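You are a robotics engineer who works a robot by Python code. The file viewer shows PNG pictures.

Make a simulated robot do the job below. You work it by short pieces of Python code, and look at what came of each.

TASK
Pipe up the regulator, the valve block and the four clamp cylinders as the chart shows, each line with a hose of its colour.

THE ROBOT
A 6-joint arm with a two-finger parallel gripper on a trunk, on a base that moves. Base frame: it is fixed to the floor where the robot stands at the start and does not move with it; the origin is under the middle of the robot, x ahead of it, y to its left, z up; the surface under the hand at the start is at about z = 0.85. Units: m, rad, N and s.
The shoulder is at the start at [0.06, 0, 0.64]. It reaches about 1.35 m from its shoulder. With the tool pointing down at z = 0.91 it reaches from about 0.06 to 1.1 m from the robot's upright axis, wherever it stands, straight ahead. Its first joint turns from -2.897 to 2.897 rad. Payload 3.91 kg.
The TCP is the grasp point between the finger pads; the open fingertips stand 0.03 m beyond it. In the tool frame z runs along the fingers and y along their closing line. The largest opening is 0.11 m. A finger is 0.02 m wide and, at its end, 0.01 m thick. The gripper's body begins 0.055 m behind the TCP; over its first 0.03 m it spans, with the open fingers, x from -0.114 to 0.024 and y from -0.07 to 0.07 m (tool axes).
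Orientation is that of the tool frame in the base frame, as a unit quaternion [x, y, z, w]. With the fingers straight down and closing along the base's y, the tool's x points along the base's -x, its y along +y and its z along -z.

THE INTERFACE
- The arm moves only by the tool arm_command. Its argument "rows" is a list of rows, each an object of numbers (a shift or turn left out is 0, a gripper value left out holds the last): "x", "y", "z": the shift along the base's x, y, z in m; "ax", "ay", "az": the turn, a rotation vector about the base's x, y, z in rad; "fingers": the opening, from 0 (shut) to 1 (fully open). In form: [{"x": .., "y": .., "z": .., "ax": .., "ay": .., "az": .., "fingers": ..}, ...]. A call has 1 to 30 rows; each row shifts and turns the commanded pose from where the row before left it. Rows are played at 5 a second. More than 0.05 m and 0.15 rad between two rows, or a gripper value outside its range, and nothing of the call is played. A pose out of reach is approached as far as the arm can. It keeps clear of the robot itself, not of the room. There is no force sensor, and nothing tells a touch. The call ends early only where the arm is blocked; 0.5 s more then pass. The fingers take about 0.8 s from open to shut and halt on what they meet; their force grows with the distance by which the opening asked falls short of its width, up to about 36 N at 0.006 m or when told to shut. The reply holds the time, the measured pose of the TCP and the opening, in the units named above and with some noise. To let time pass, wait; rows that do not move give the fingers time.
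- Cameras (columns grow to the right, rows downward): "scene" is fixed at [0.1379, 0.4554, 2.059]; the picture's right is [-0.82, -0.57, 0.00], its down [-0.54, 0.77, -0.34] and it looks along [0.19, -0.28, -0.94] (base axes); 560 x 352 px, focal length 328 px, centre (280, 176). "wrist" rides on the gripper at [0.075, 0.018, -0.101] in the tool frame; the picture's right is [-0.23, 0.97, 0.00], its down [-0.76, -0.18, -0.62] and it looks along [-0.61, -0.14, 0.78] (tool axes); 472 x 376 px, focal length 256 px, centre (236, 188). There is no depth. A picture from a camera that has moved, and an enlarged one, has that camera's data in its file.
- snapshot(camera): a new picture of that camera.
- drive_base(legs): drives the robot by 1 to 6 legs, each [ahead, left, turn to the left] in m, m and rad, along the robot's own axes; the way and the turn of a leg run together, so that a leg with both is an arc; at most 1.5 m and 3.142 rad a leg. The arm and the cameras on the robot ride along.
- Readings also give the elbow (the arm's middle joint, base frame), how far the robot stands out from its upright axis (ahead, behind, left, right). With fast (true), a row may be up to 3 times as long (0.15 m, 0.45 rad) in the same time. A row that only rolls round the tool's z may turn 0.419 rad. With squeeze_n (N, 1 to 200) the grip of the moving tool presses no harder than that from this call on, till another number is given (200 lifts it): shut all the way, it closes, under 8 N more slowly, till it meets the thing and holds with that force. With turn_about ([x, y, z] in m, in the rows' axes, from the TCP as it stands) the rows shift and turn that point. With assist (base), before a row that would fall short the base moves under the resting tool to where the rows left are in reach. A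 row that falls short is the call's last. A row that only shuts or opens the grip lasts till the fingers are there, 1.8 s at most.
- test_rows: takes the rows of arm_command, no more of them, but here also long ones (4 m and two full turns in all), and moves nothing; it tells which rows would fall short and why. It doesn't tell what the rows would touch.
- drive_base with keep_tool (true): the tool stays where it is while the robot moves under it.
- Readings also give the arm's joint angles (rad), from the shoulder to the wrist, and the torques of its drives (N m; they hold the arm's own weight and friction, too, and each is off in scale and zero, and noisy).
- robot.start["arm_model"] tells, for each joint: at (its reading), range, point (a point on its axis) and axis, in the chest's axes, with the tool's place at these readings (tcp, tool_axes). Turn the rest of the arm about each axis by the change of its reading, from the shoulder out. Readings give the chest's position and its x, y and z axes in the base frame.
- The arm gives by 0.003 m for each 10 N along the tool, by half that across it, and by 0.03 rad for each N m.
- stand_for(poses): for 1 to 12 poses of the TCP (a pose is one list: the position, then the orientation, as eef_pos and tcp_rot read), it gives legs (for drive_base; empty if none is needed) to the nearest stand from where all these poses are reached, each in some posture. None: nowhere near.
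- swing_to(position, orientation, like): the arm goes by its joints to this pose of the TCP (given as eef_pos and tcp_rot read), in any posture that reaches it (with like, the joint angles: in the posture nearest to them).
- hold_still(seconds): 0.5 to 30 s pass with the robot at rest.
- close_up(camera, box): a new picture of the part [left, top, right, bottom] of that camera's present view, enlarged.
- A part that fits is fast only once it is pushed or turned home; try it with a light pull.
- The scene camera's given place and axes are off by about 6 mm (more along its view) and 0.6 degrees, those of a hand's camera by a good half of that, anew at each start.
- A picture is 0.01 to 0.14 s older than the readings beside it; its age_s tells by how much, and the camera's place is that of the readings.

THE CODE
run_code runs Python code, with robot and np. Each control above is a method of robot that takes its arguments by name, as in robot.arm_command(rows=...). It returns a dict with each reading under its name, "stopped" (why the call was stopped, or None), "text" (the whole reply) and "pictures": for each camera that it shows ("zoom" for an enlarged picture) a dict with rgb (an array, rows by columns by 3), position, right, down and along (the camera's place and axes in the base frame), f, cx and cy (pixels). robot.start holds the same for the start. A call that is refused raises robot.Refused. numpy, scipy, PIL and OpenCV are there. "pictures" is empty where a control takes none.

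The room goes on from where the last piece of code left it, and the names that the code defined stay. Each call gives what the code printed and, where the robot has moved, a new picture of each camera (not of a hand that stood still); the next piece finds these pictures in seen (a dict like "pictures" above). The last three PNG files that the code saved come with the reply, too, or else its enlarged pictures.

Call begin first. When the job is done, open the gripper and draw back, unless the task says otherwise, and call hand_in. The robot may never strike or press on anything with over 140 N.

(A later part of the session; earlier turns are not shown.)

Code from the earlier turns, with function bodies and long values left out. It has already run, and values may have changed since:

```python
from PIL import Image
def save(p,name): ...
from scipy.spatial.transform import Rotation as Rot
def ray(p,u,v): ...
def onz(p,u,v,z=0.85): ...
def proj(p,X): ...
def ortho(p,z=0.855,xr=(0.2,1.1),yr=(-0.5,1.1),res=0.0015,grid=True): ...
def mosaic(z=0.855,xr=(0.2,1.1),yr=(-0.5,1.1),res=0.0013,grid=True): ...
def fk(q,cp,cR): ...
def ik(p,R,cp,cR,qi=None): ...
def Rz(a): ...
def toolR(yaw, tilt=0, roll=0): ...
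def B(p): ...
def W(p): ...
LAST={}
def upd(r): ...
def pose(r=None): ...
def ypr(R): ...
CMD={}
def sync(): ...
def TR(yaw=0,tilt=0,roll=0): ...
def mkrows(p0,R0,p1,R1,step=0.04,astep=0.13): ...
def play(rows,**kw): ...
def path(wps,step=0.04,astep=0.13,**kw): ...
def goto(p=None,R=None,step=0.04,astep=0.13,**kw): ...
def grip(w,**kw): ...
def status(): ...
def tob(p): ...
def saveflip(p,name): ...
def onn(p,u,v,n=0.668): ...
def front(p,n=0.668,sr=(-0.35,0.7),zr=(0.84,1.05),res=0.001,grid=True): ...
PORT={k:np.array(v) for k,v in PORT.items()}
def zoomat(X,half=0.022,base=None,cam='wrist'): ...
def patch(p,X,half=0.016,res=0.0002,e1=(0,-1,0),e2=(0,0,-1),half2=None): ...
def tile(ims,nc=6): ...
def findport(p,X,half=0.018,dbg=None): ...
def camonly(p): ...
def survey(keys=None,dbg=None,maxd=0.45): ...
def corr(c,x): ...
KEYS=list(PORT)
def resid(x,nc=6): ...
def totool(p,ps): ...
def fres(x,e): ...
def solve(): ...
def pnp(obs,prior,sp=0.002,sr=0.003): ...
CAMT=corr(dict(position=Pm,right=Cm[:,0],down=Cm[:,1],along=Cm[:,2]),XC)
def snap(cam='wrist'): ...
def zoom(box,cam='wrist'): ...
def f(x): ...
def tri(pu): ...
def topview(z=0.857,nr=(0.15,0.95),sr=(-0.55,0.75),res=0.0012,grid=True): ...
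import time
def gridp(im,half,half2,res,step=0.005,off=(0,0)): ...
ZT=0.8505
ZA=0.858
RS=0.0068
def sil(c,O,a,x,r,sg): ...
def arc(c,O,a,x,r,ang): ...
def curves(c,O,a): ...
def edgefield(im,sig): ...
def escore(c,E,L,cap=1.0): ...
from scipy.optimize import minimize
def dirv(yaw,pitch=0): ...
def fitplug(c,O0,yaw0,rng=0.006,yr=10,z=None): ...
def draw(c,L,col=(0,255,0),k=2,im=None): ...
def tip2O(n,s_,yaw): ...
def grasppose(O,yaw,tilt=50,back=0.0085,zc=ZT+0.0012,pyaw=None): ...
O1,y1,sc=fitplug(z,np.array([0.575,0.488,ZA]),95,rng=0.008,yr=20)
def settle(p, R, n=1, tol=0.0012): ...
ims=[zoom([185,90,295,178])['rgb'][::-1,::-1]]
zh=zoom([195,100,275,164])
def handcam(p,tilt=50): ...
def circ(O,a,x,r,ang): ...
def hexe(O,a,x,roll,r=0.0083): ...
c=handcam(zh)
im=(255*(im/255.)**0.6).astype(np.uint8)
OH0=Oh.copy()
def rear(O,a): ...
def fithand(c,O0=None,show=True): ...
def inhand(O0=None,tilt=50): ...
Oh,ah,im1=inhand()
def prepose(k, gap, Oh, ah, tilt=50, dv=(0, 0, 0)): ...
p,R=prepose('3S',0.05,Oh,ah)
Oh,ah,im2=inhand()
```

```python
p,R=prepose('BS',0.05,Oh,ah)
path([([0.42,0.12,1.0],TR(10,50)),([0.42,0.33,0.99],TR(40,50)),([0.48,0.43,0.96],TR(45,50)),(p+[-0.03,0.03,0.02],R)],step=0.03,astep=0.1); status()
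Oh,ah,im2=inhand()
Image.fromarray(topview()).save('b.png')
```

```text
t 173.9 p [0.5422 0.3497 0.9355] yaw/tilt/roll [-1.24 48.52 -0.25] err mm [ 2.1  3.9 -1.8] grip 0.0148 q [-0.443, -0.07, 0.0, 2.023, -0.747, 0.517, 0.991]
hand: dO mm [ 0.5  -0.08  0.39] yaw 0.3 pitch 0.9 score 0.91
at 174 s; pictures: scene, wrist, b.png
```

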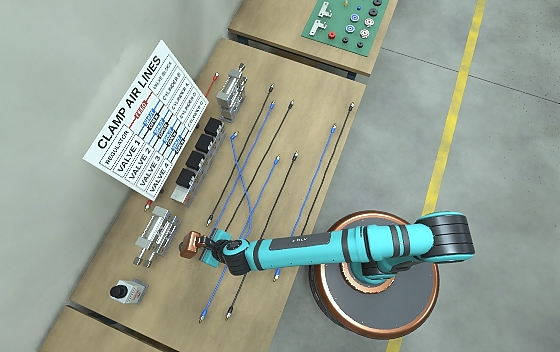

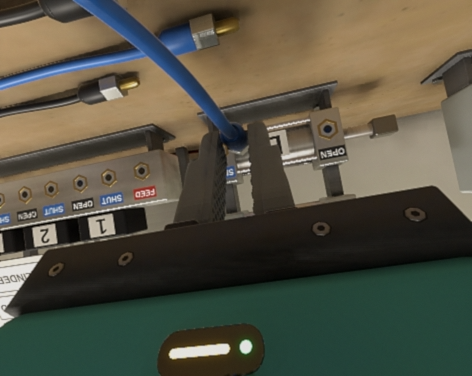

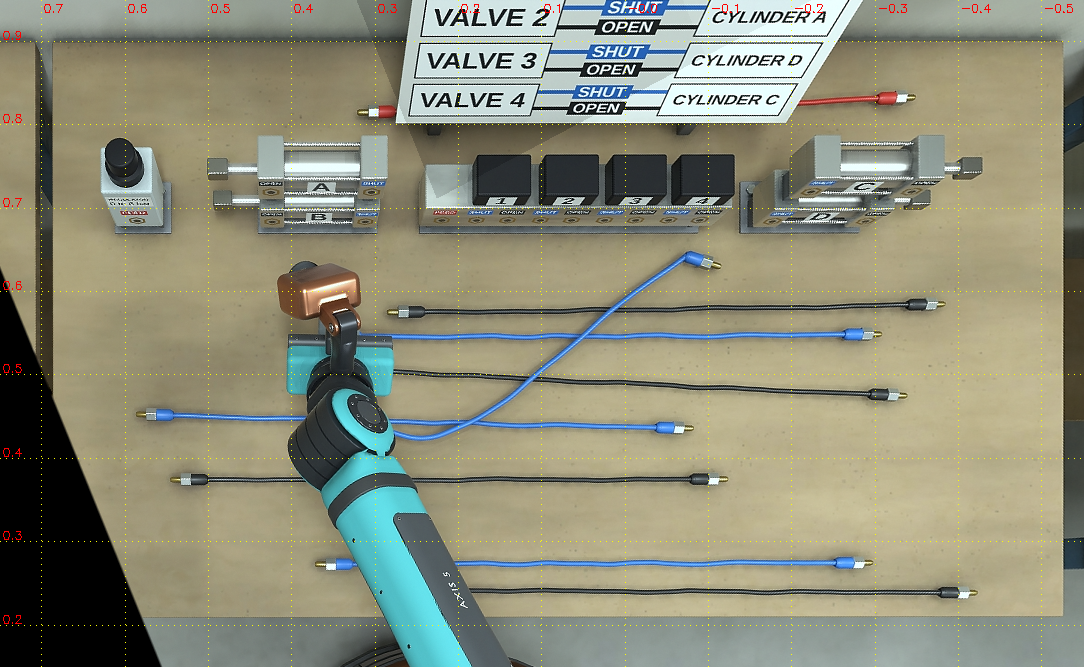

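```python
USED=set()
def toolfromcam(c):
    C=np.c_[c['right'],c['down'],c['along']]; Ct=np.c_[CAMT['right'],CAMT['down'],CAMT['along']]
    R=C@Ct.T; return c['position']-R@CAMT['position'],R
def locate(dbg=None,maxd=0.36):
    b=snap(); obs=[]
    for k in KEYS:
        if k in USED: continue
        d=PORT[k]-b['position']
        if np.linalg.norm(d)>maxd or d[0]/np.linalg.norm(d)<0.6: continue
        uv=proj(b,PORT[k])
        if uv[1]>250-uv[0]*0.15: continue
        z=zoomat(PORT[k],base=b,half=0.016)
        if z is None: continue
        X,s_,r_=findport(z,PORT[k],half=0.011,dbg=dbg)
        if s_>0.85 and abs(r_-0.0042)<0.0004: obs.append(dict(k=k,cam=camonly(z),uv=proj(z,X)))
    if not obs:
        print('no ports seen'); return toolfromcam(b)+([],)
    c,x=pnp(obs,lambda c:c,sp=0.0008,sr=0.002)
    res=[np.linalg.norm(proj(corr(o['cam'],x),PORT[o['k']])-o['uv'])/o['cam']['f']*np.linalg.norm(PORT[o['k']]-c['position'])*1000 for o in obs]
    if max(res)>0.3: print('residuals',np.round(res,2))
    return toolfromcam(c)+([o['k'] for o in obs],)
def tiperr(k,Oh,ah,tilt=50,dbg=None):
    t,R,ks=locate(dbg); A=R@TR(0,tilt).T
    tip=t+A@(Oh+0.025*ah); a=A@ah; e=tip-PORT[k]
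    print(k,'tip-port mm',(e*1000).round(2),'axis yaw %.1f pitch %.1f'%(np.degrees(a[1]),np.degrees(a[2])),ks)
    return e,a
p,R=prepose('BS',0.012,Oh,ah)
path([(p+[-0.03,0,0],R),(p,R,0.015)]); upd(robot.hold_still(seconds=0.5)); status()
Oh,ah,im=inhand(); dbg=[]
e,a=tiperr('BS',Oh,ah,dbg=dbg)
Image.fromarray(tile([im,tile(dbg,4)],2)).save('a.png')
save(zoomat(PORT['BS']+[-0.02,0,0.05],half=0.09,cam='scene'),'b.png')
```

```text
t 175.7 p [0.608  0.3182 0.9159] yaw/tilt/roll [-0.32 48.86  0.06] err mm [ 0.6  2.8 -1.1] grip 0.0148 q [-0.344, 0.019, 0.0, 1.965, -0.689, 0.417, 0.878]
hand: dO mm [-0.01 -0.37  1.06] yaw -0.7 pitch 2.7 score 0.90
BS tip-port mm [-11.97   2.27   0.79] axis yaw -1.1 pitch 1.7 ['VF', '1S', '1O', '2S', 'BO']
at 176 s; pictures: scene, wrist, a.png, b.png
```

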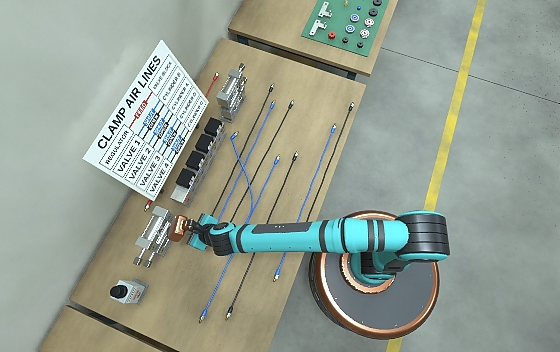

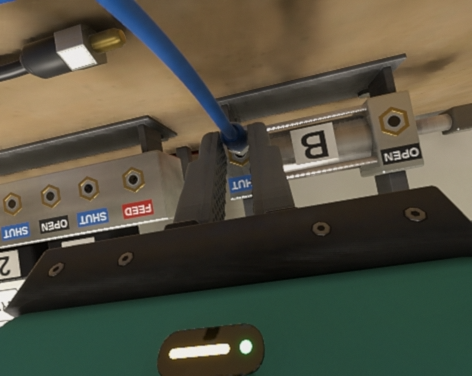

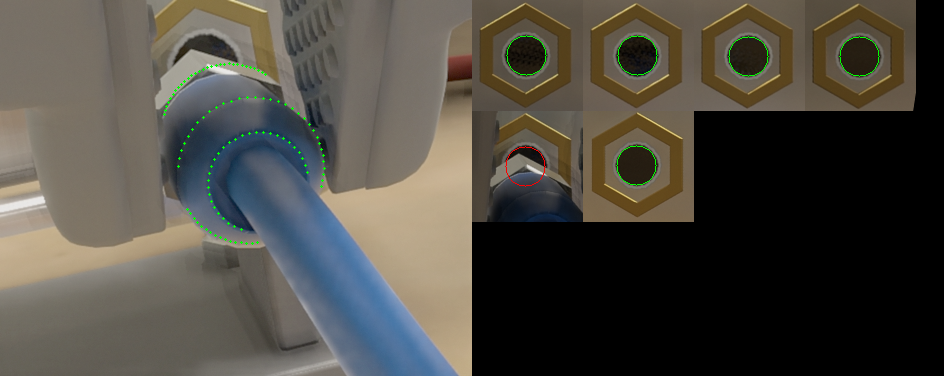

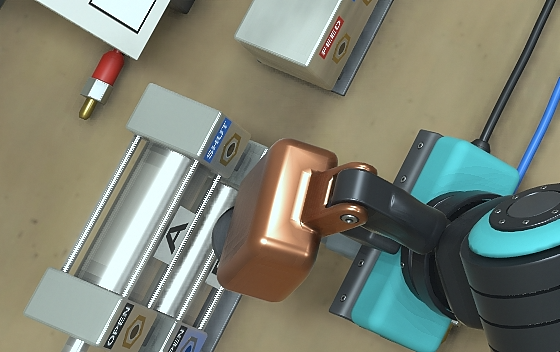

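```python
RH=0.0084
def hexcurves(O,a,roll,r=None):
    r=r or RH; L=[]; tt=np.linspace(0.08,0.92,8)[:,None]
    angs=np.radians(roll+np.arange(-3,4)*60.); F=circ(O,a,0.012,r,angs); Bk=circ(O,a,0.0,r,angs)
    for i in range(6):
        mid=np.degrees(angs[i]+angs[i+1])/2
        if -50<mid<75:
            for V in(F,Bk):
                P=V[i]*(1-tt)+V[i+1]*tt; P=P[(P[:,1]-O[1]<0.0068)&(P[:,1]-O[1]>-0.0072)]
                if len(P)>2: L.append(P)
    for i in range(7):
        if -45<np.degrees(angs[i])<50: L.append(F[i]*(1-tt)+Bk[i]*tt)
    return L
def fithand(c,O0=None,freeR=False,wide=False):
    O0=OH0 if O0 is None else O0
    sc=c['f']/0.14*0.001
    def mk(x): return O0+np.array(x[:3])/1000,dirv(x[3]*3,x[4]*3)
    def hx(x): return hexcurves(*mk(x),x[5]*8,RH+(x[6]/1000 if freeR else 0))
    def F(x,E,h=1): return -escore(c,E,rear(*mk(x)),cap=0.35)*0.6-(0.4*escore(c,E,hx(x),cap=0.5) if h else 0)+0.004*((x[0]/1.5)**2+(x[1]/0.5)**2+(x[3]*3/3)**2+(x[4]*3/6)**2)+(0 if freeR else x[6]**2)
    E1=edgefield(c['rgb'],0.3*sc); E2=edgefield(c['rgb'],0.12*sc); cand=[]
    for dz in np.arange(-3,3.1,0.5) if not wide else np.arange(-6,6.1,0.5):
        for pt in np.arange(-10,10.1,2) if not wide else np.arange(-20,20.1,2):
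            x=[0,0,dz,0,pt/3,0,0]; cand.append((F(x,E1,0),x))
    cand.sort(key=lambda t:t[0]); c2=[]
    for _,x in cand[:12]:
        for ro in np.arange(-30,30,5):
            x2=list(x); x2[5]=ro/8; c2.append((F(x2,E1),x2))
    c2.sort(key=lambda t:t[0]); best=None
    for _,x in c2[:5]:
        for EE,h in((E1,0.4),(E2,0.15)):
            r_=minimize(F,x,args=(EE,),method='Nelder-Mead',options=dict(initial_simplex=np.array(x)+np.r_[np.zeros((1,7)),np.eye(7)*h],xatol=0.02,fatol=2e-4)); x=r_.x
        if best is None or r_.fun<best.fun: best=r_
    x=best.x; O,a=mk(x)
    print('hand: dO mm',np.round(x[:3],2),'yaw %.1f pitch %.1f roll %.1f dr %.2f score %.2f'%(x[3]*3,x[4]*3,x[5]*8,x[6],-best.fun),'tip',((O+0.025*a-O0-[0.025,0,0])*1000).round(2))
    im=draw(c,rear(O,a)+hx(x),k=1); im=(255*(im/255.)**0.6).astype(np.uint8)[::-1,::-1]
    return O,a,im
t0=time.time()
z2=zoom([195,100,275,164])
ims=[fithand(handcam(z),freeR=True)[2] for z in (zh,z2)]
ims+=[fithand(handcam(z))[2] for z in (zh,z2)]
print(time.time()-t0)
Image.fromarray(tile(ims,2)).save('a.png')
```

```text
hand: dO mm [0.   0.13 0.15] yaw 1.3 pitch -1.0 roll 3.3 dr -0.17 score 0.80 tip [-0.01  0.69 -0.27]
hand: dO mm [ 0.77 -0.06 -0.09] yaw 0.8 pitch -0.7 roll -0.4 dr -0.22 score 0.83 tip [ 0.76  0.28 -0.39]
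hand: dO mm [0.08 0.14 0.05] yaw 1.1 pitch -1.3 roll 3.1 dr -0.01 score 0.78 tip [ 0.07  0.63 -0.5 ]
hand: dO mm [-0.24  0.07 -0.15] yaw 0.8 pitch -0.6 roll -0.7 dr 0.00 score 0.83 tip [-0.25  0.41 -0.39]
16.476354360580444
at 176 s; pictures: a.png
```

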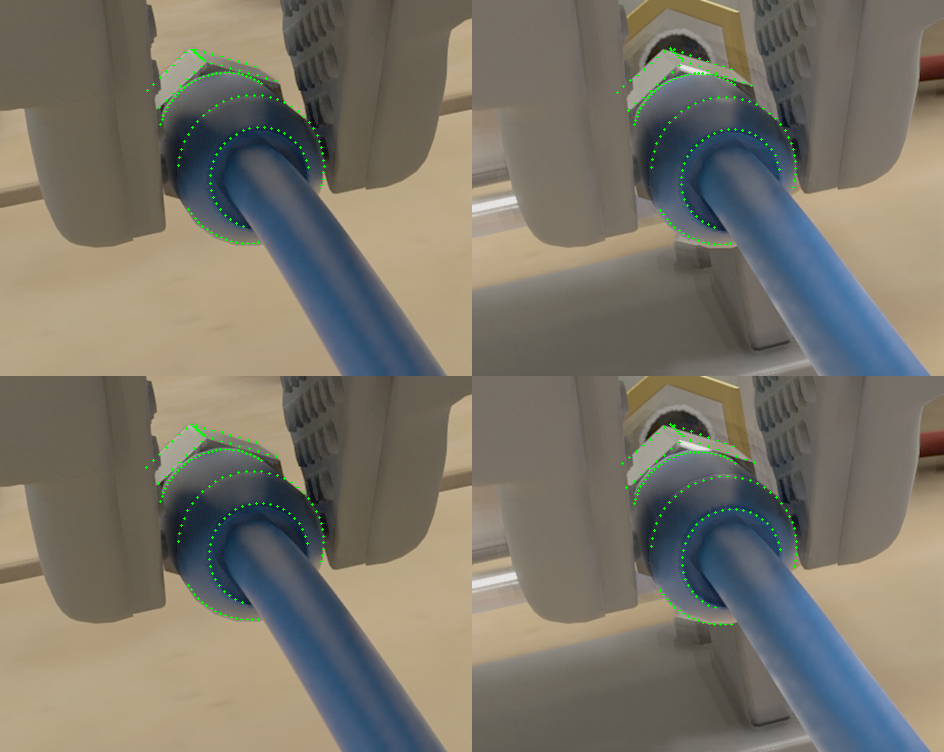

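```python
RH=0.0082
Oh,ah,im=fithand(handcam(z2))
def correct(k,gap,Oh,ah,tilt=50,rot=True,dbg=None):
    e,a=tiperr(k,Oh,ah,tilt,dbg)
    d=np.array([-gap,0,0])-e; R=CMD['R']; p=CMD['p'].copy()
    if rot and np.degrees(np.arccos(a[0]))>0.8:
        A=Rot.align_vectors([[1,0,0]],[a])[0].as_matrix(); tv=R@TR(0,tilt).T@(Oh+0.025*ah)
        p=p+tv-A@tv; R=A@R
    goto(p+d,R,step=0.01); upd(robot.hold_still(seconds=0.5)); return e
correct('BS',0.005,Oh,ah)
e,a=tiperr('BS',Oh,ah); status()
zs=zoomat(PORT['BS']+[-0.02,0.03,0.1],half=0.07,cam='scene')
Image.fromarray(tile([gridp(patch(zs,[0.6695,0.35,zz],0.07,0.0003,(0,-1,0),(-1,0,0),0.05),0.07,0.05,0.0003,0.01) for zz in (1.0,1.015)],2)).save('a.png')
```

```text
hand: dO mm [-0.97  0.11  0.18] yaw 0.5 pitch -0.6 roll -0.5 dr -0.00 score 0.84 tip [-0.97  0.34 -0.1 ]
BS tip-port mm [-12.94   3.31  -1.51] axis yaw 0.1 pitch -1.6 ['VF', '1S', '1O', '2S', 'BO']
BS tip-port mm [-3.83 -1.94 -0.13] axis yaw 0.2 pitch -0.1 ['VF', '1S', '1O', 'BO']
t 177.6 p [0.6167 0.3146 0.9171] yaw/tilt/roll [-3.70e-01  5.04e+01  4.00e-02] err mm [ 1.9  2.3 -0. ] grip 0.0148 q [-0.333, 0.026, 0.0, 1.965, -0.737, 0.387, 0.918]
at 178 s; pictures: scene, wrist, a.png
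```

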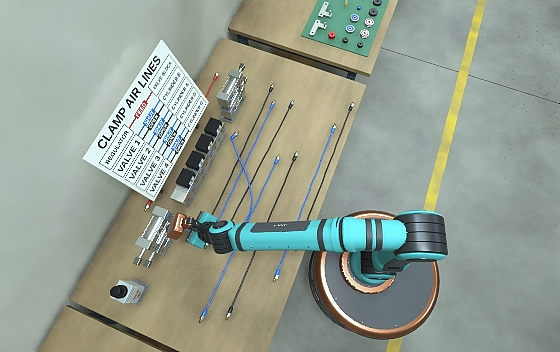

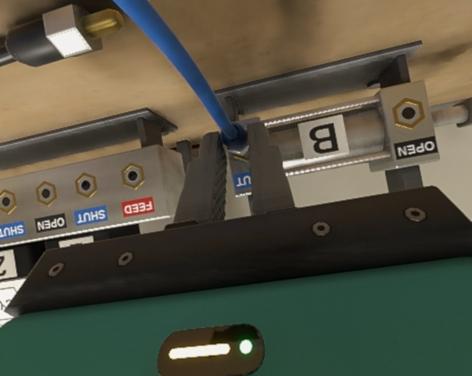

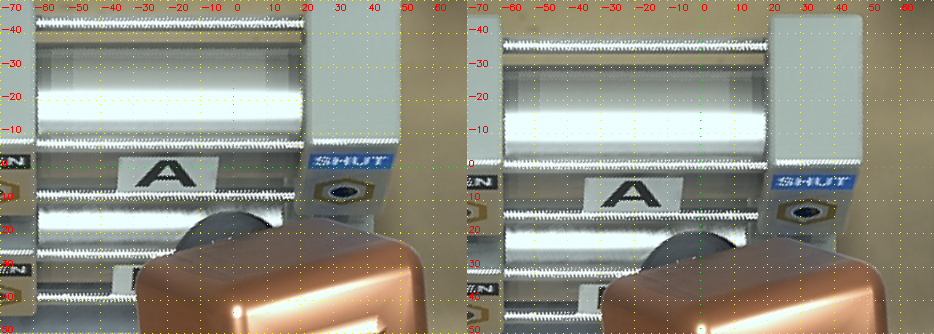

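```python
def align(k,gap,Oh,ah,tilt=50,tol=0.0006,nmax=6,gain=0.8):
    for i in range(nmax):
        e,a=tiperr(k,Oh,ah,tilt); d=np.array([-gap,0,0])-e
        if np.hypot(d[1],d[2])<tol and abs(d[0])<0.002 and np.degrees(np.arccos(a[0]))<1.5: return e
        R=CMD['R']; p=CMD['p'].copy()
        if np.degrees(np.arccos(a[0]))>1.0:
            A=Rot.align_vectors([[1,0,0]],[a])[0].as_matrix(); tv=R@TR(0,tilt).T@(Oh+0.025*ah)
            p=p+tv-A@tv; R=A@R
        goto(p+d*gain,R,step=0.01); upd(robot.hold_still(seconds=0.5))
    return tiperr(k,Oh,ah,tilt)[0]
e=align('BS',0.004,Oh,ah); status()
save(zoom([195,100,275,180]),'a.png')
```

```text
BS tip-port mm [-3.83 -1.94 -0.13] axis yaw 0.2 pitch -0.1 ['VF', '1S', '1O', 'BO']
BS tip-port mm [-4.1  -0.5  -0.13] axis yaw 0.1 pitch -0.1 ['VF', '1S', '1O', 'BO']
code39:5: RuntimeWarning: invalid value encountered in arccos
  if np.hypot(d[1],d[2])<tol and abs(d[0])<0.002 and np.degrees(np.arccos(a[0]))<1.5: return e
code39:7: RuntimeWarning: invalid value encountered in arccos
  if np.degrees(np.arccos(a[0]))>1.0:
BS tip-port mm [-4.52  0.66  0.41] axis yaw 0.2 pitch -0.1 ['VF', '1S', '1O', 'BO']
BS tip-port mm [-4.09 -0.03 -0.14] axis yaw 0.2 pitch -0.0 ['VF', '1S', '1O', 'BO']
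BS tip-port mm [-4.09 -0.01 -0.11] axis yaw 0.2 pitch -0.0 ['VF', '1S', '1O', 'BO']
BS tip-port mm [-4.09 -0.01 -0.11] axis yaw 0.2 pitch -0.0 ['VF', '1S', '1O', 'BO']
BS tip-port mm [-3.72 -0.68  0.43] axis yaw 0.1 pitch -0.1 ['VF', '1S', '1O', 'BO']
t 183.0 p [0.6167 0.3145 0.9173] yaw/tilt/roll [-3.70e-01  5.04e+01  4.00e-02] err mm [1.3 0.8 0. ] grip 0.0148 q [-0.335, 0.028, 0.0, 1.963, -0.738, 0.389, 0.92]
at 183 s; pictures: scene, wrist, a.png
```

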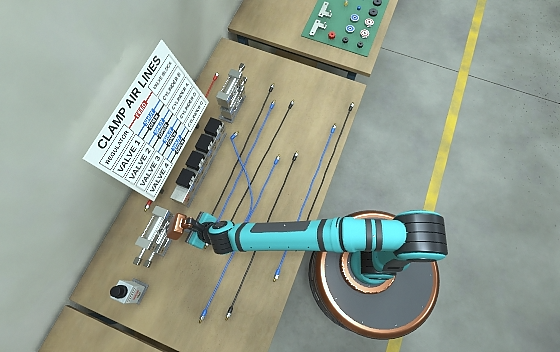

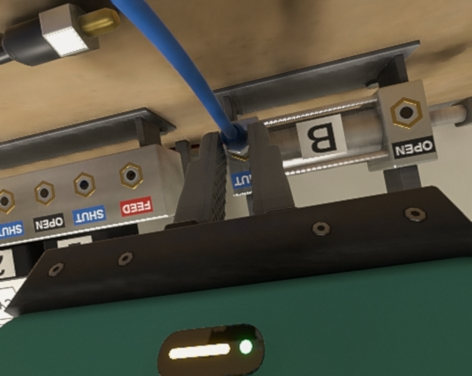

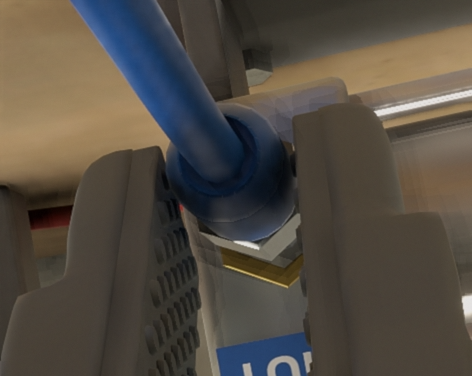

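```python
def align(k,gap,Oh,ah,tilt=50,tol=0.0007,nmax=6,gain=0.8):
    for i in range(nmax):
        e,a=tiperr(k,Oh,ah,tilt); d=np.array([-gap,0,0])-e; a=a/np.linalg.norm(a); an=np.degrees(np.hypot(a[1],a[2]))
        if np.hypot(d[1],d[2])<tol and abs(d[0])<0.002 and an<1.5: return e
        R=CMD['R']; p=CMD['p'].copy()
        if an>1.0:
            A=Rot.align_vectors([[1,0,0]],[a])[0].as_matrix(); tv=R@TR(0,tilt).T@(Oh+0.025*ah)
            p=p+tv-A@tv; R=A@R
        goto(p+d*gain,R,step=0.01); upd(robot.hold_still(seconds=0.5))
    return tiperr(k,Oh,ah,tilt)[0]
def jac():
    q=np.array(LAST['joint angles']); cp=np.array(LAST['chest position']); cR=np.array(LAST['chest axes']).T
    p0=fk(q,cp,cR)[0]; J=[]
    for i in range(7):
        q2=q.copy(); q2[i]+=1e-4; J.append(B((fk(q2,cp,cR)[0]-p0)/1e-4))
    return np.array(J)
def tau(n=3):
    T=[]
    for i in range(n): upd(robot.hold_still(seconds=0.5)); T.append(LAST['joint torques'])
    return np.mean(T,0)
def force(t0,n=1): 
    return np.linalg.lstsq(jac(),tau(n)-t0,rcond=None)[0]
t0=tau(); tot=0
for i in range(5):
    goto(CMD['p']+[0.003,0,0]); tot+=3; F=force(t0); print('cmd',tot,'F',F.round(1),end=' '); e,a=tiperr('BS',Oh,ah)
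    if F[0]>25: break
_,_,im=inhand(); Image.fromarray(im).save('a.png')
```

```text
cmd 3 F [-0.1  0.1  0.5] BS tip-port mm [-1.02 -0.1   0.33] axis yaw 0.1 pitch -0.1 ['VF', '1S', '1O', 'BO']
cmd 6 F [ 1.4 -2.   0.4] BS tip-port mm [ 0.94 -0.18  0.  ] axis yaw 0.3 pitch -0.2 ['VF', '1S', '1O', 'BO']
cmd 9 F [ 3.  -2.1  1.2] BS tip-port mm [ 4.22 -0.13  0.03] axis yaw 0.4 pitch -0.1 ['VF', '1S', '1O', 'BO']
cmd 12 F [ 6.5 -1.3  2.8] BS tip-port mm [ 5.36 -0.11  0.04] axis yaw 0.4 pitch -0.4 ['VF', '1S', '1O', 'BO']
cmd 15 F [10.  -0.7  1.1] BS tip-port mm [ 6.21 -0.07  0.06] axis yaw 0.3 pitch -0.4 ['VF', '1S', '1O', 'BO']
hand: dO mm [ 0.25 -0.06  0.07] yaw 0.6 pitch -0.3 roll -0.3 dr -0.00 score 0.82 tip [ 0.25  0.18 -0.08]
at 190 s; pictures: scene, wrist, a.png
```

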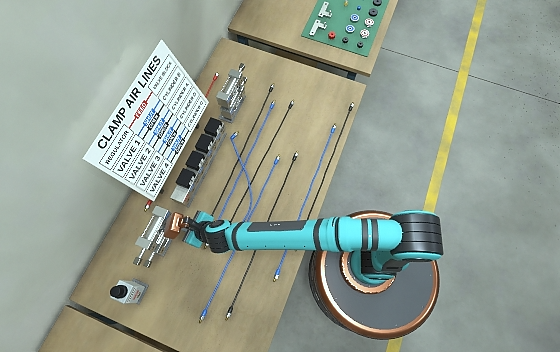

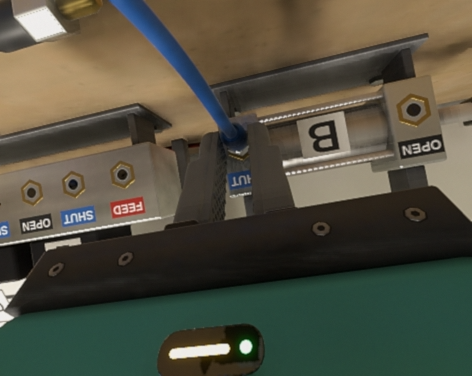

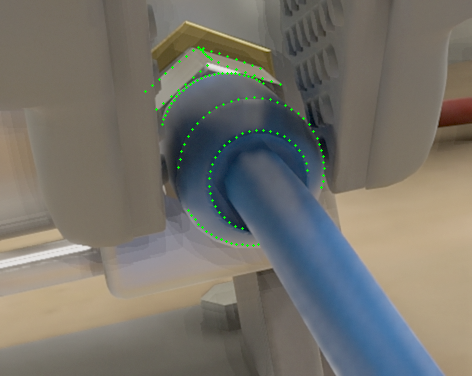

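```python
for i in range(6):
    goto(CMD['p']+[0.002,0,0]); tot+=2; F=force(t0); print('cmd',tot,'F',F.round(1),end=' '); e,a=tiperr('BS',Oh,ah)
    if F[0]>28: break
_,_,im=inhand(); Image.fromarray(im).save('a.png'); status()
```

```text
cmd 17 F [13.1 -1.2  1.3] BS tip-port mm [7.15 0.02 0.01] axis yaw 0.3 pitch -0.6 ['VF', '1S', '1O', 'BO']
cmd 19 F [ 9.5 -1.2  0.9] BS tip-port mm [10.18  0.09  0.05] axis yaw 0.3 pitch -0.4 ['VF', '1S', '1O', 'BO']
cmd 21 F [13.  -1.3  0.8] BS tip-port mm [1.144e+01 1.400e-01 1.000e-02] axis yaw 0.3 pitch -0.4 ['VF', '1S', '1O', 'BO']
cmd 23 F [19.5 -2.3  1.6] BS tip-port mm [11.44  0.23 -0.04] axis yaw 0.4 pitch -0.8 ['VF', '1S', '1O', 'BO']
cmd 25 F [24.3 -2.1  2.1] BS tip-port mm [12.72  0.3  -0.14] axis yaw 0.4 pitch -0.9 ['VF', '1S', '1O', 'BO']
cmd 27 F [26.2 -1.1  2.4] BS tip-port mm [14.59  0.29 -0.2 ] axis yaw 0.4 pitch -1.0 ['VF', '1S', '1O', 'BO']
hand: dO mm [-1.17 -0.31 -0.2 ] yaw -0.3 pitch 0.0 roll 0.5 dr -0.01 score 0.80 tip [-1.17 -0.43 -0.18]
t 195.7 p [0.6355 0.3162 0.9172] yaw/tilt/roll [-0.22 49.61 -0.07] err mm [-6.8  2.5 -0.1] grip 0.0147 q [-0.323, 0.063, 0.0, 1.922, -0.677, 0.398, 0.85]
at 196 s; pictures: scene, wrist, a.png
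```

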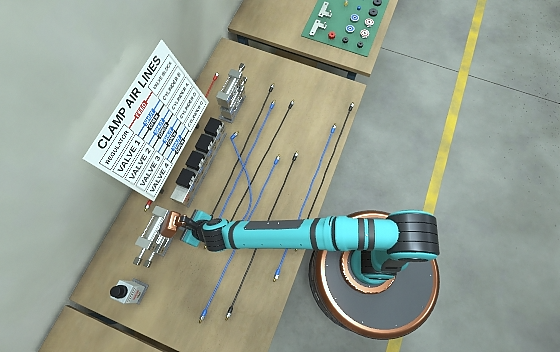

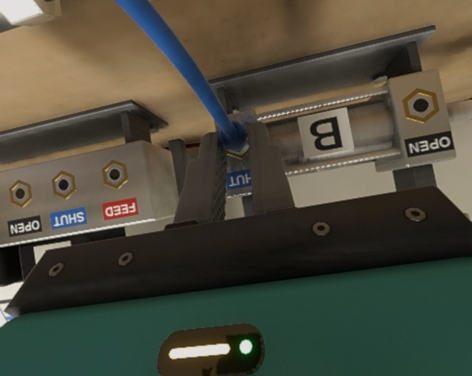

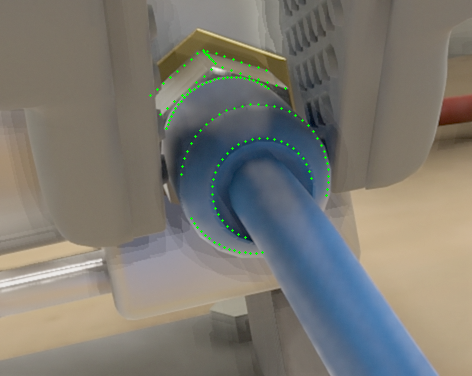

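```python
for d in (0.004,0.003,0.002,0.0015,0.0015):
    goto(CMD['p']-[d,0,0]); tot-=d*1000; F=force(t0); print('cmd',tot,'F',F.round(1),end=' '); e,a=tiperr('BS',Oh,ah)
    if F[0]<-6: break
_,_,im=inhand(); Image.fromarray(im).save('a.png'); status()
```

```text
cmd 23.0 F [13.5 -1.9  1.2] BS tip-port mm [14.58  0.32 -0.14] axis yaw 0.4 pitch -0.6 ['VF', '1S', '1O', 'BO']
cmd 20.0 F [ 2.1 -3.4  0.3] BS tip-port mm [14.55  0.3  -0.07] axis yaw 0.4 pitch -0.2 ['VF', '1S', '1O', 'BO']
cmd 18.0 F [-3.5 -5.  -0.2] BS tip-port mm [ 1.448e+01  3.200e-01 -1.000e-02] axis yaw 0.6 pitch 0.3 ['VF', '1S', '1O', 'BO']
cmd 16.5 F [-10.9  -4.9   1.6] BS tip-port mm [14.47  0.33  0.  ] axis yaw 0.6 pitch 0.4 ['VF', '1S', '1O', 'BO']
hand: dO mm [-1.87 -0.43 -0.22] yaw -0.7 pitch -0.4 roll -0.2 dr -0.02 score 0.78 tip [-1.87 -0.75 -0.39]
t 199.3 p [0.6352 0.3159 0.916 ] yaw/tilt/roll [ 0.08 51.   -0.12] err mm [ 3.4  2.1 -1.3] grip 0.0147 q [-0.325, 0.052, 0.0, 1.937, -0.731, 0.375, 0.901]
at 199 s; pictures: scene, wrist, a.png
```

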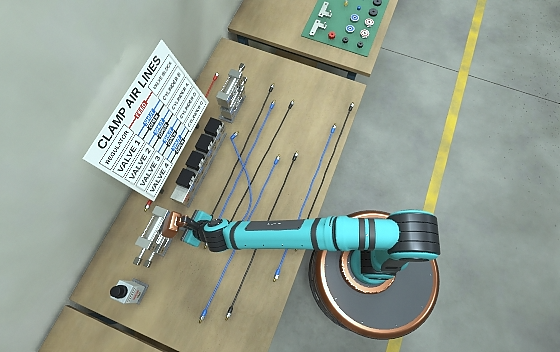

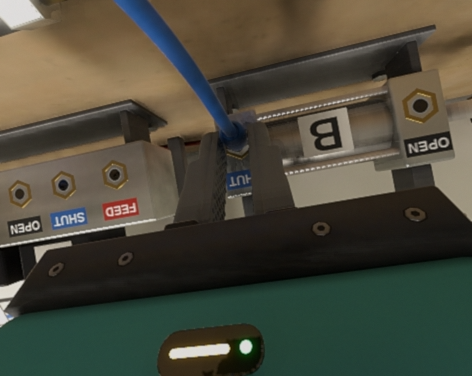

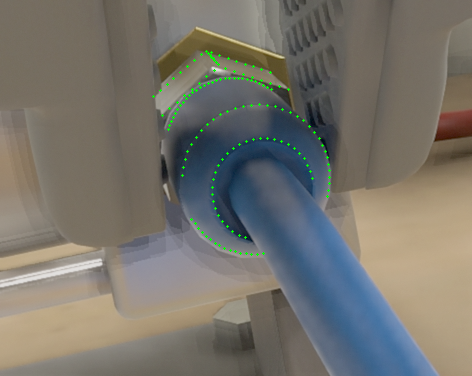

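```python
def release(w=0.026):
    grip(w)
    path([(CMD['p']+[-0.012,0,0.012],None,0.01),(CMD['p']+[-0.05,0,0.06],None,0.03)])
goto(CMD['p']+[0.0025,0,0]); release(); USED.add('BS'); status()
z=zoomat(PORT['BS']-[0.015,0,0],half=0.03); zs=zoomat(PORT['BS']-[0.015,0,0],half=0.03,cam='scene')
Image.fromarray(tile([z['rgb'][::-1,::-1],zs['rgb']],2)).save('a.png')
goto([0.5,0.2,1.05]); goto([0.5,0.15,1.05],TR(50,50))
Image.fromarray(topview()).save('b.png')
```

```text
t 201.9 p [0.5855 0.3145 0.9747] yaw/tilt/roll [-0.11 50.63 -0.23] err mm [ 1.1  0.8 -2.6] grip 0.026 q [-0.354, -0.049, 0.0, 1.936, -0.621, 0.482, 0.791]
at 206 s; pictures: scene, wrist, a.png, b.png
```

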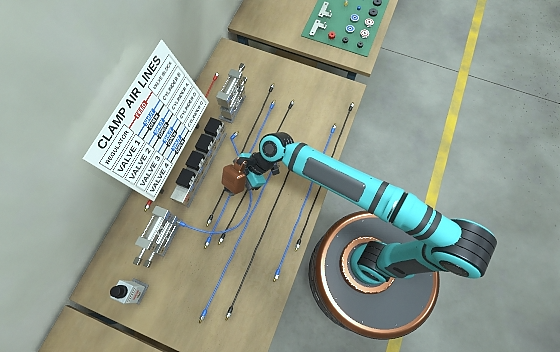

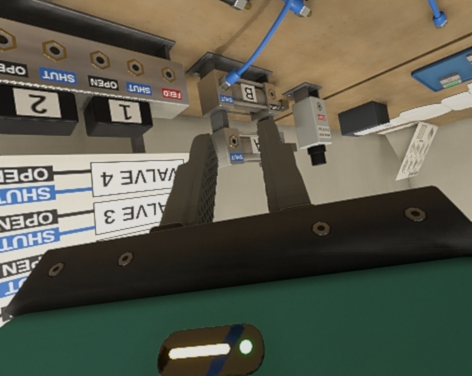

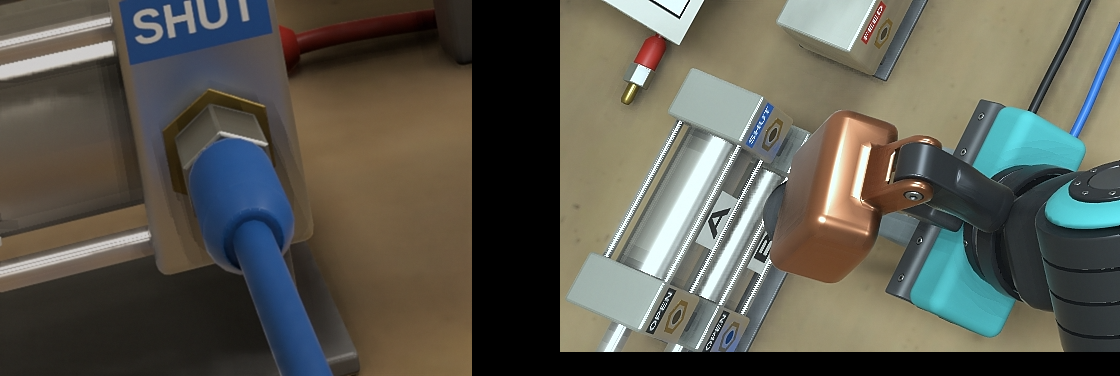

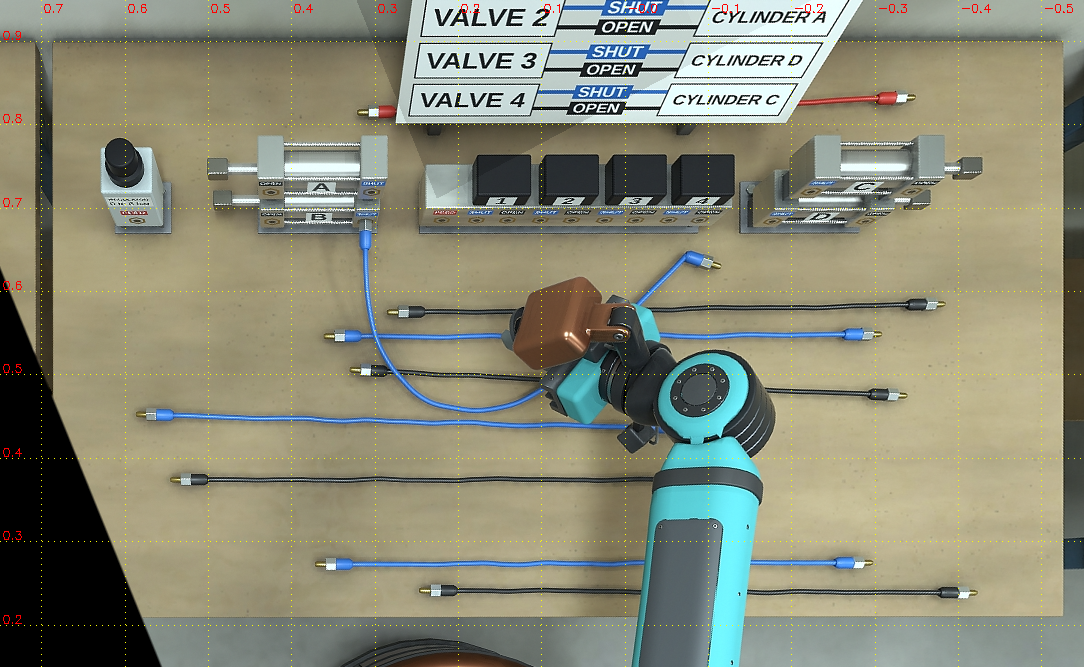

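```python
def scenefit(O,yaw,rng=0.006,yr=15,z=None):
    z_=zoomat(np.array(O),half=0.03,cam='scene'); O1,y1,sc=fitplug(z_,np.array(O),yaw,rng=rng,yr=yr,z=z)
    uv=proj(z_,O1).astype(int); im=draw(z_,curves(z_,O1,dirv(y1)),k=4)
    im=im[max(0,4*uv[1]-188):4*uv[1]+188,max(0,4*uv[0]-236):4*uv[0]+236]
    print('scene',O1.round(4),round(y1,1),round(sc,2)); return O1,y1,im
O1,y1,im=scenefit([0.636,-0.09,ZA],-110)
p,R=grasppose(O1,50,pyaw=y1,back=0.0,zc=ZT+0.002)
grip(0.034)
path([(p+[-0.05,-0.02,0.11],R),(p+[-0.02,-0.015,0.035],R)]); status()
z=zoomat(O1,half=0.03)
Image.fromarray(tile([im,draw(z,curves(z,O1,dirv(y1)),k=1)[::-1,::-1]],2)).save('a.png')
```

```text
scene [ 0.6375 -0.0901  0.858 ] -108.1 0.79
t 210.0 p [ 0.6081 -0.1154  0.9135] yaw/tilt/roll [ 4.995e+01  4.993e+01 -3.000e-02] err mm [ 1.2  2.4 -0.9] grip 0.0339 q [0.539, 0.216, 0.0, 1.733, 0.941, 1.215, -1.78]
at 210 s; pictures: scene, wrist, a.png
```

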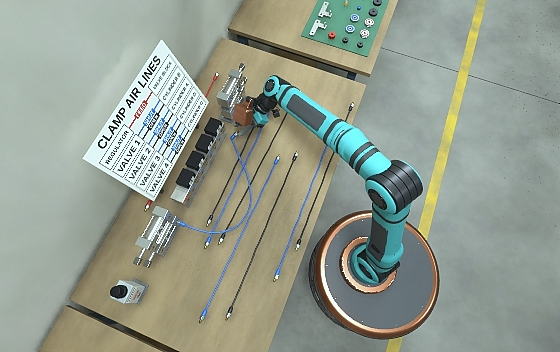

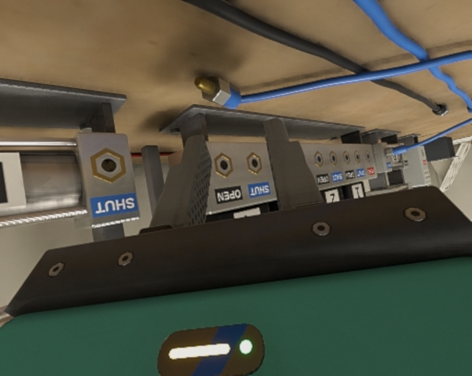

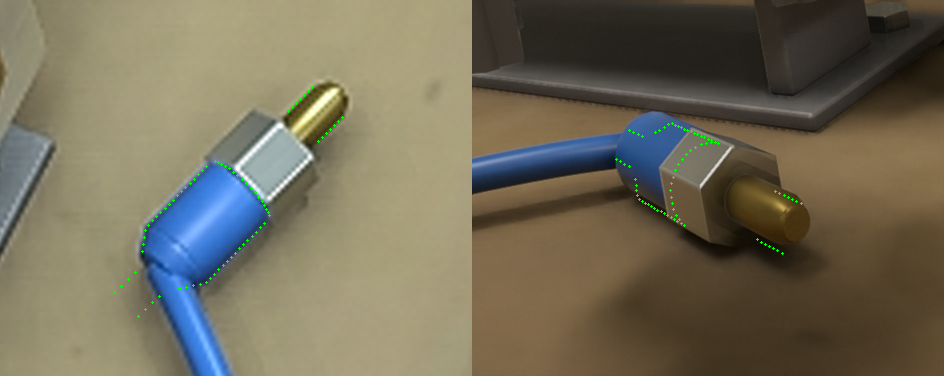

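```python
path([(p+[-0.003,-0.003,0.015],R,0.015),(p,R,0.01)]); status()
grip(0,squeeze_n=15); status()
p2,R2=grasppose(np.array([0.407,-0.02,ZA]),90,back=0,zc=ZT+0.002)
path([(CMD['p']+[-0.02,0,0.02],None,0.015),(p2+[0.1,-0.02,0.05],TR(70,50),0.03),(p2+[0,0,0.03],R2,0.03)]); status()
ims=[zoom([150,60,330,200])['rgb'][::-1,::-1]]
goto(p2,step=0.01); grip(0.026); goto(CMD['p']+[0,0,0.05]); 
ims.append(snap()['rgb'][::-1,::-1])
Image.fromarray(tile(ims,2)).save('a.png')
goto([0.35,-0.1,1.02],TR(20,40))
Image.fromarray(topview()).save('b.png')
```

```text
t 211.4 p [ 0.6274 -0.1012  0.8784] yaw/tilt/roll [ 4.995e+01  4.993e+01 -3.000e-02] err mm [ 0.5  1.6 -1. ] grip 0.0339 q [0.508, 0.251, 0.0, 1.754, 0.965, 1.159, -1.812]
t 212.8 p [ 0.6276 -0.1016  0.8786] yaw/tilt/roll [50.04 49.9  -0.07] err mm [ 0.7  1.3 -0.8] grip 0.0148 q [0.508, 0.251, 0.0, 1.752, 0.962, 1.159, -1.808]
t 215.4 p [ 0.41   -0.035   0.9087] yaw/tilt/roll [90.2  50.18 -0.24] err mm [ 3.   1.6 -0.7] grip 0.0148 q [0.562, 0.052, 0.0, 1.95, 0.71, 1.676, -2.269]
at 221 s; pictures: scene, wrist, a.png, b.png
```

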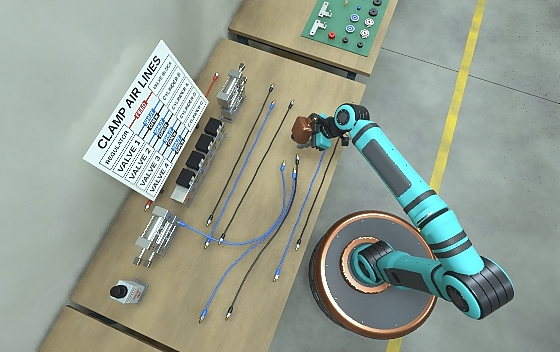

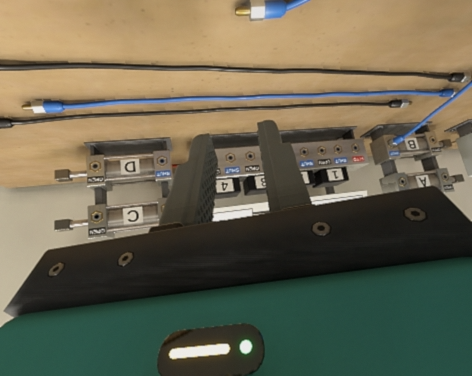

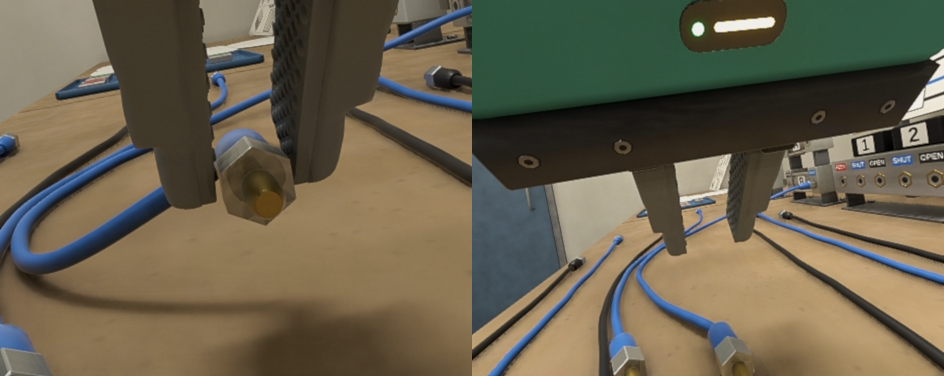

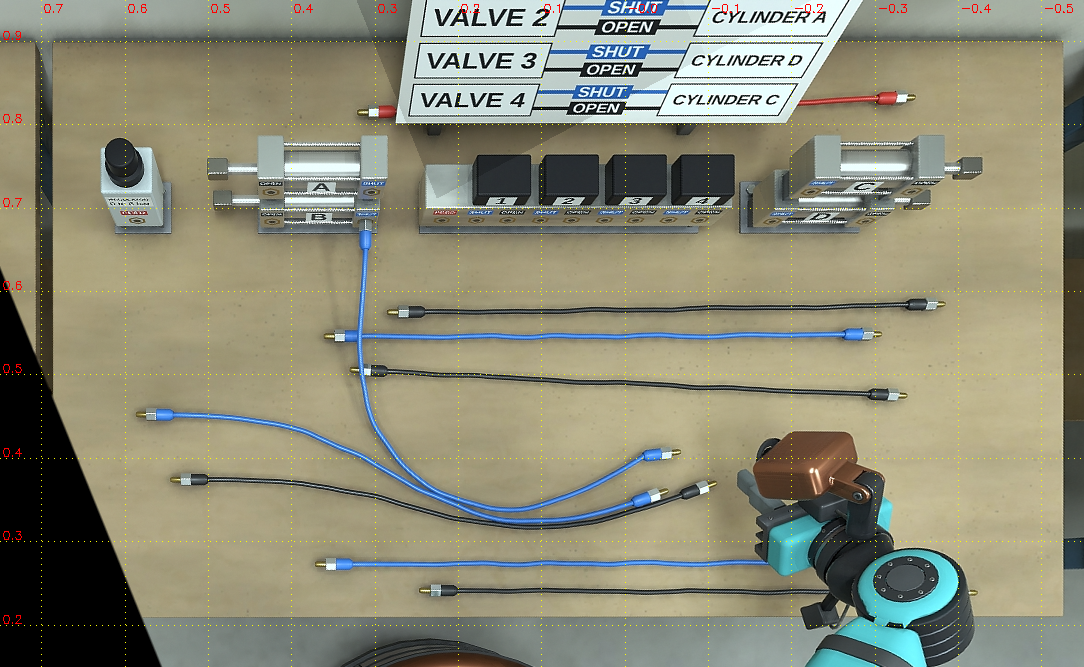

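```python
def pick(O,yaw,w=0.027,tilt=50,lift=0.04,hover=True,back=0.0085,tyaw=None):
    ty=yaw if tyaw is None else tyaw
    p,R=grasppose(O,ty,tilt,pyaw=yaw,back=back)
    grip(w)
    if hover: goto(p+[0,0,0.10],R,step=0.04,astep=0.12)
    goto(p+[0,0,0.03],R,step=0.03); es=[pose()[0]-CMD['p']]
    z=zoomat(O,half=0.025); im0=draw(z,curves(z,O,dirv(yaw)),k=1)[::-1,::-1] if z else np.zeros((376,472,3),np.uint8)
    goto(p+[0,0,0.015],step=0.015); es.append(pose()[0]-CMD['p'])
    goto(p+[0,0,0.007],step=0.015); es.append(pose()[0]-CMD['p'])
    e=np.mean(es,0); goto(p-e,step=0.008); print('offset',(e*1000).round(1),'final',((pose()[0]-p)*1000).round(1))
    im1=zoom([185,90,295,178])['rgb'][::-1,::-1]
    grip(0,squeeze_n=200); print('grip',LAST['grip_width'])
    goto(CMD['p']+[0,0,lift],step=0.015); print('grip',LAST['grip_width'])
    O0=TR(0,tilt)@(R.T@(O-p))
    Oh,ah,im2=inhand(O0,tilt)
    Image.fromarray(tile([im0,im1,im2],3)).save('pick.png')
    return Oh,ah
O1,y1,im=scenefit([0.406,-0.042,ZA],-85); Image.fromarray(im).save('a.png')
goto([0.40,0.0,1.02],TR(-40,50))
Oh,ah=pick(O1,y1); status()
```

```text
scene [ 0.4054 -0.041   0.858 ] -82.9 0.84
offset [1.8 1.4 0.5] final [ 0.4 -0.9  0.9]
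grip 0.0149
grip 0.0149
hand: dO mm [-1.88  0.09 -0.14] yaw 0.9 pitch -1.2 roll -0.6 dr 0.00 score 0.80 tip [-1.89  0.49 -0.65]
t 230.6 p [ 0.403  -0.0176  0.9175] yaw/tilt/roll [-82.77  49.92  -0.24] err mm [ 2.6 -0.1 -0.6] grip 0.0149 q [-0.03, -0.15, 0.0, 2.145, -0.941, 1.23, 1.841]
at 231 s; pictures: scene, wrist, a.png, pick.png
```

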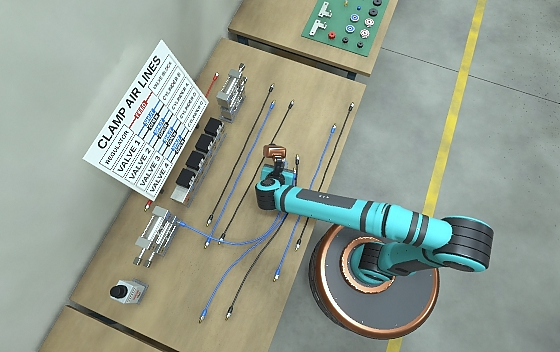

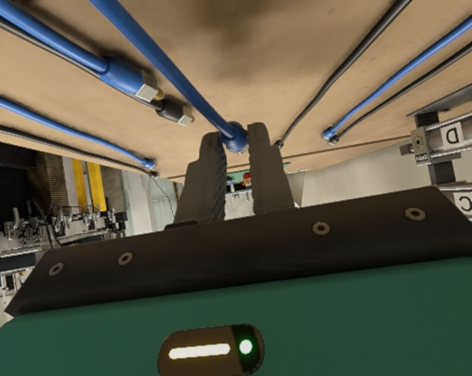

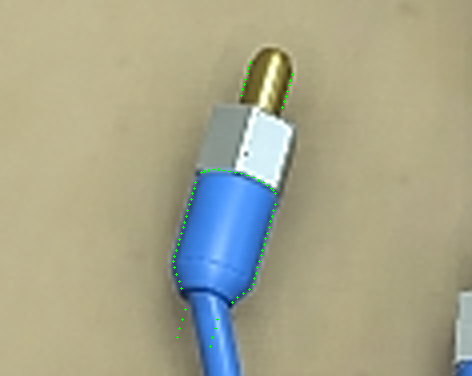

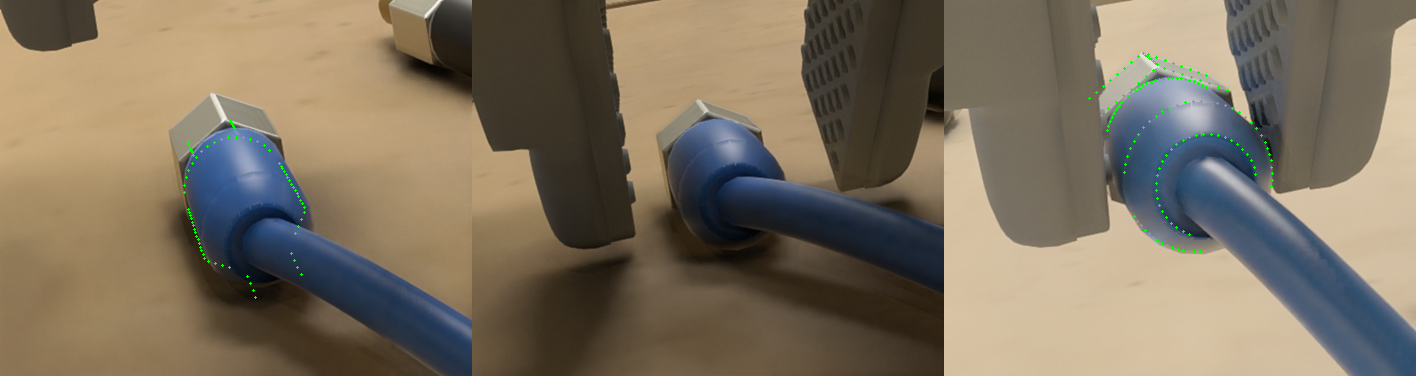

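```python
def approach(k,Oh,ah,tilt=50,via=(),O0=None,hi=0.03):
    p,R=prepose(k,0.012,Oh,ah,tilt)
    path(list(via)+[(p+[-0.04,0,hi],R)],step=0.03,astep=0.1)
    path([(p+[-0.02,0,0],R,0.02),(p,R,0.012)]); upd(robot.hold_still(seconds=0.5))
    Oh,ah,im=inhand(O0,tilt)
    e=align(k,0.005,Oh,ah,tilt); status()
    im2=zoom([195,100,275,180])['rgb'][::-1,::-1]
    Image.fromarray(tile([im,im2],2)).save('appr.png')
    return Oh,ah,e
Oh,ah,e=approach('1S',Oh,ah,via=[([0.44,-0.02,1.0],TR(-60,50)),([0.54,0.02,1.0],TR(-15,50)),([0.57,0.12,0.98],TR(0,50))])
Image.fromarray(topview()).save('b.png')
```

```text
hand: dO mm [ 0.06 -0.27 -0.61] yaw -0.6 pitch -0.5 roll -1.7 dr 0.01 score 0.80 tip [ 0.06 -0.52 -0.84]
1S tip-port mm [-9.04  0.74 -1.39] axis yaw -1.3 pitch 0.7 ['VF', '2S', '2O', '3S', '3O']
1S tip-port mm [-5.46  0.16  0.2 ] axis yaw 0.1 pitch -0.2 ['VF', '2S', '2O', '3S', '3O']
t 238.1 p [0.6141 0.1871 0.9223] yaw/tilt/roll [ 0.66 50.2   0.09] err mm [ 1.4  1.5 -0.2] grip 0.0149 q [-0.112, -0.026, 0.0, 2.012, -0.258, 0.286, 0.311]
at 238 s; pictures: scene, wrist, appr.png, b.png
```

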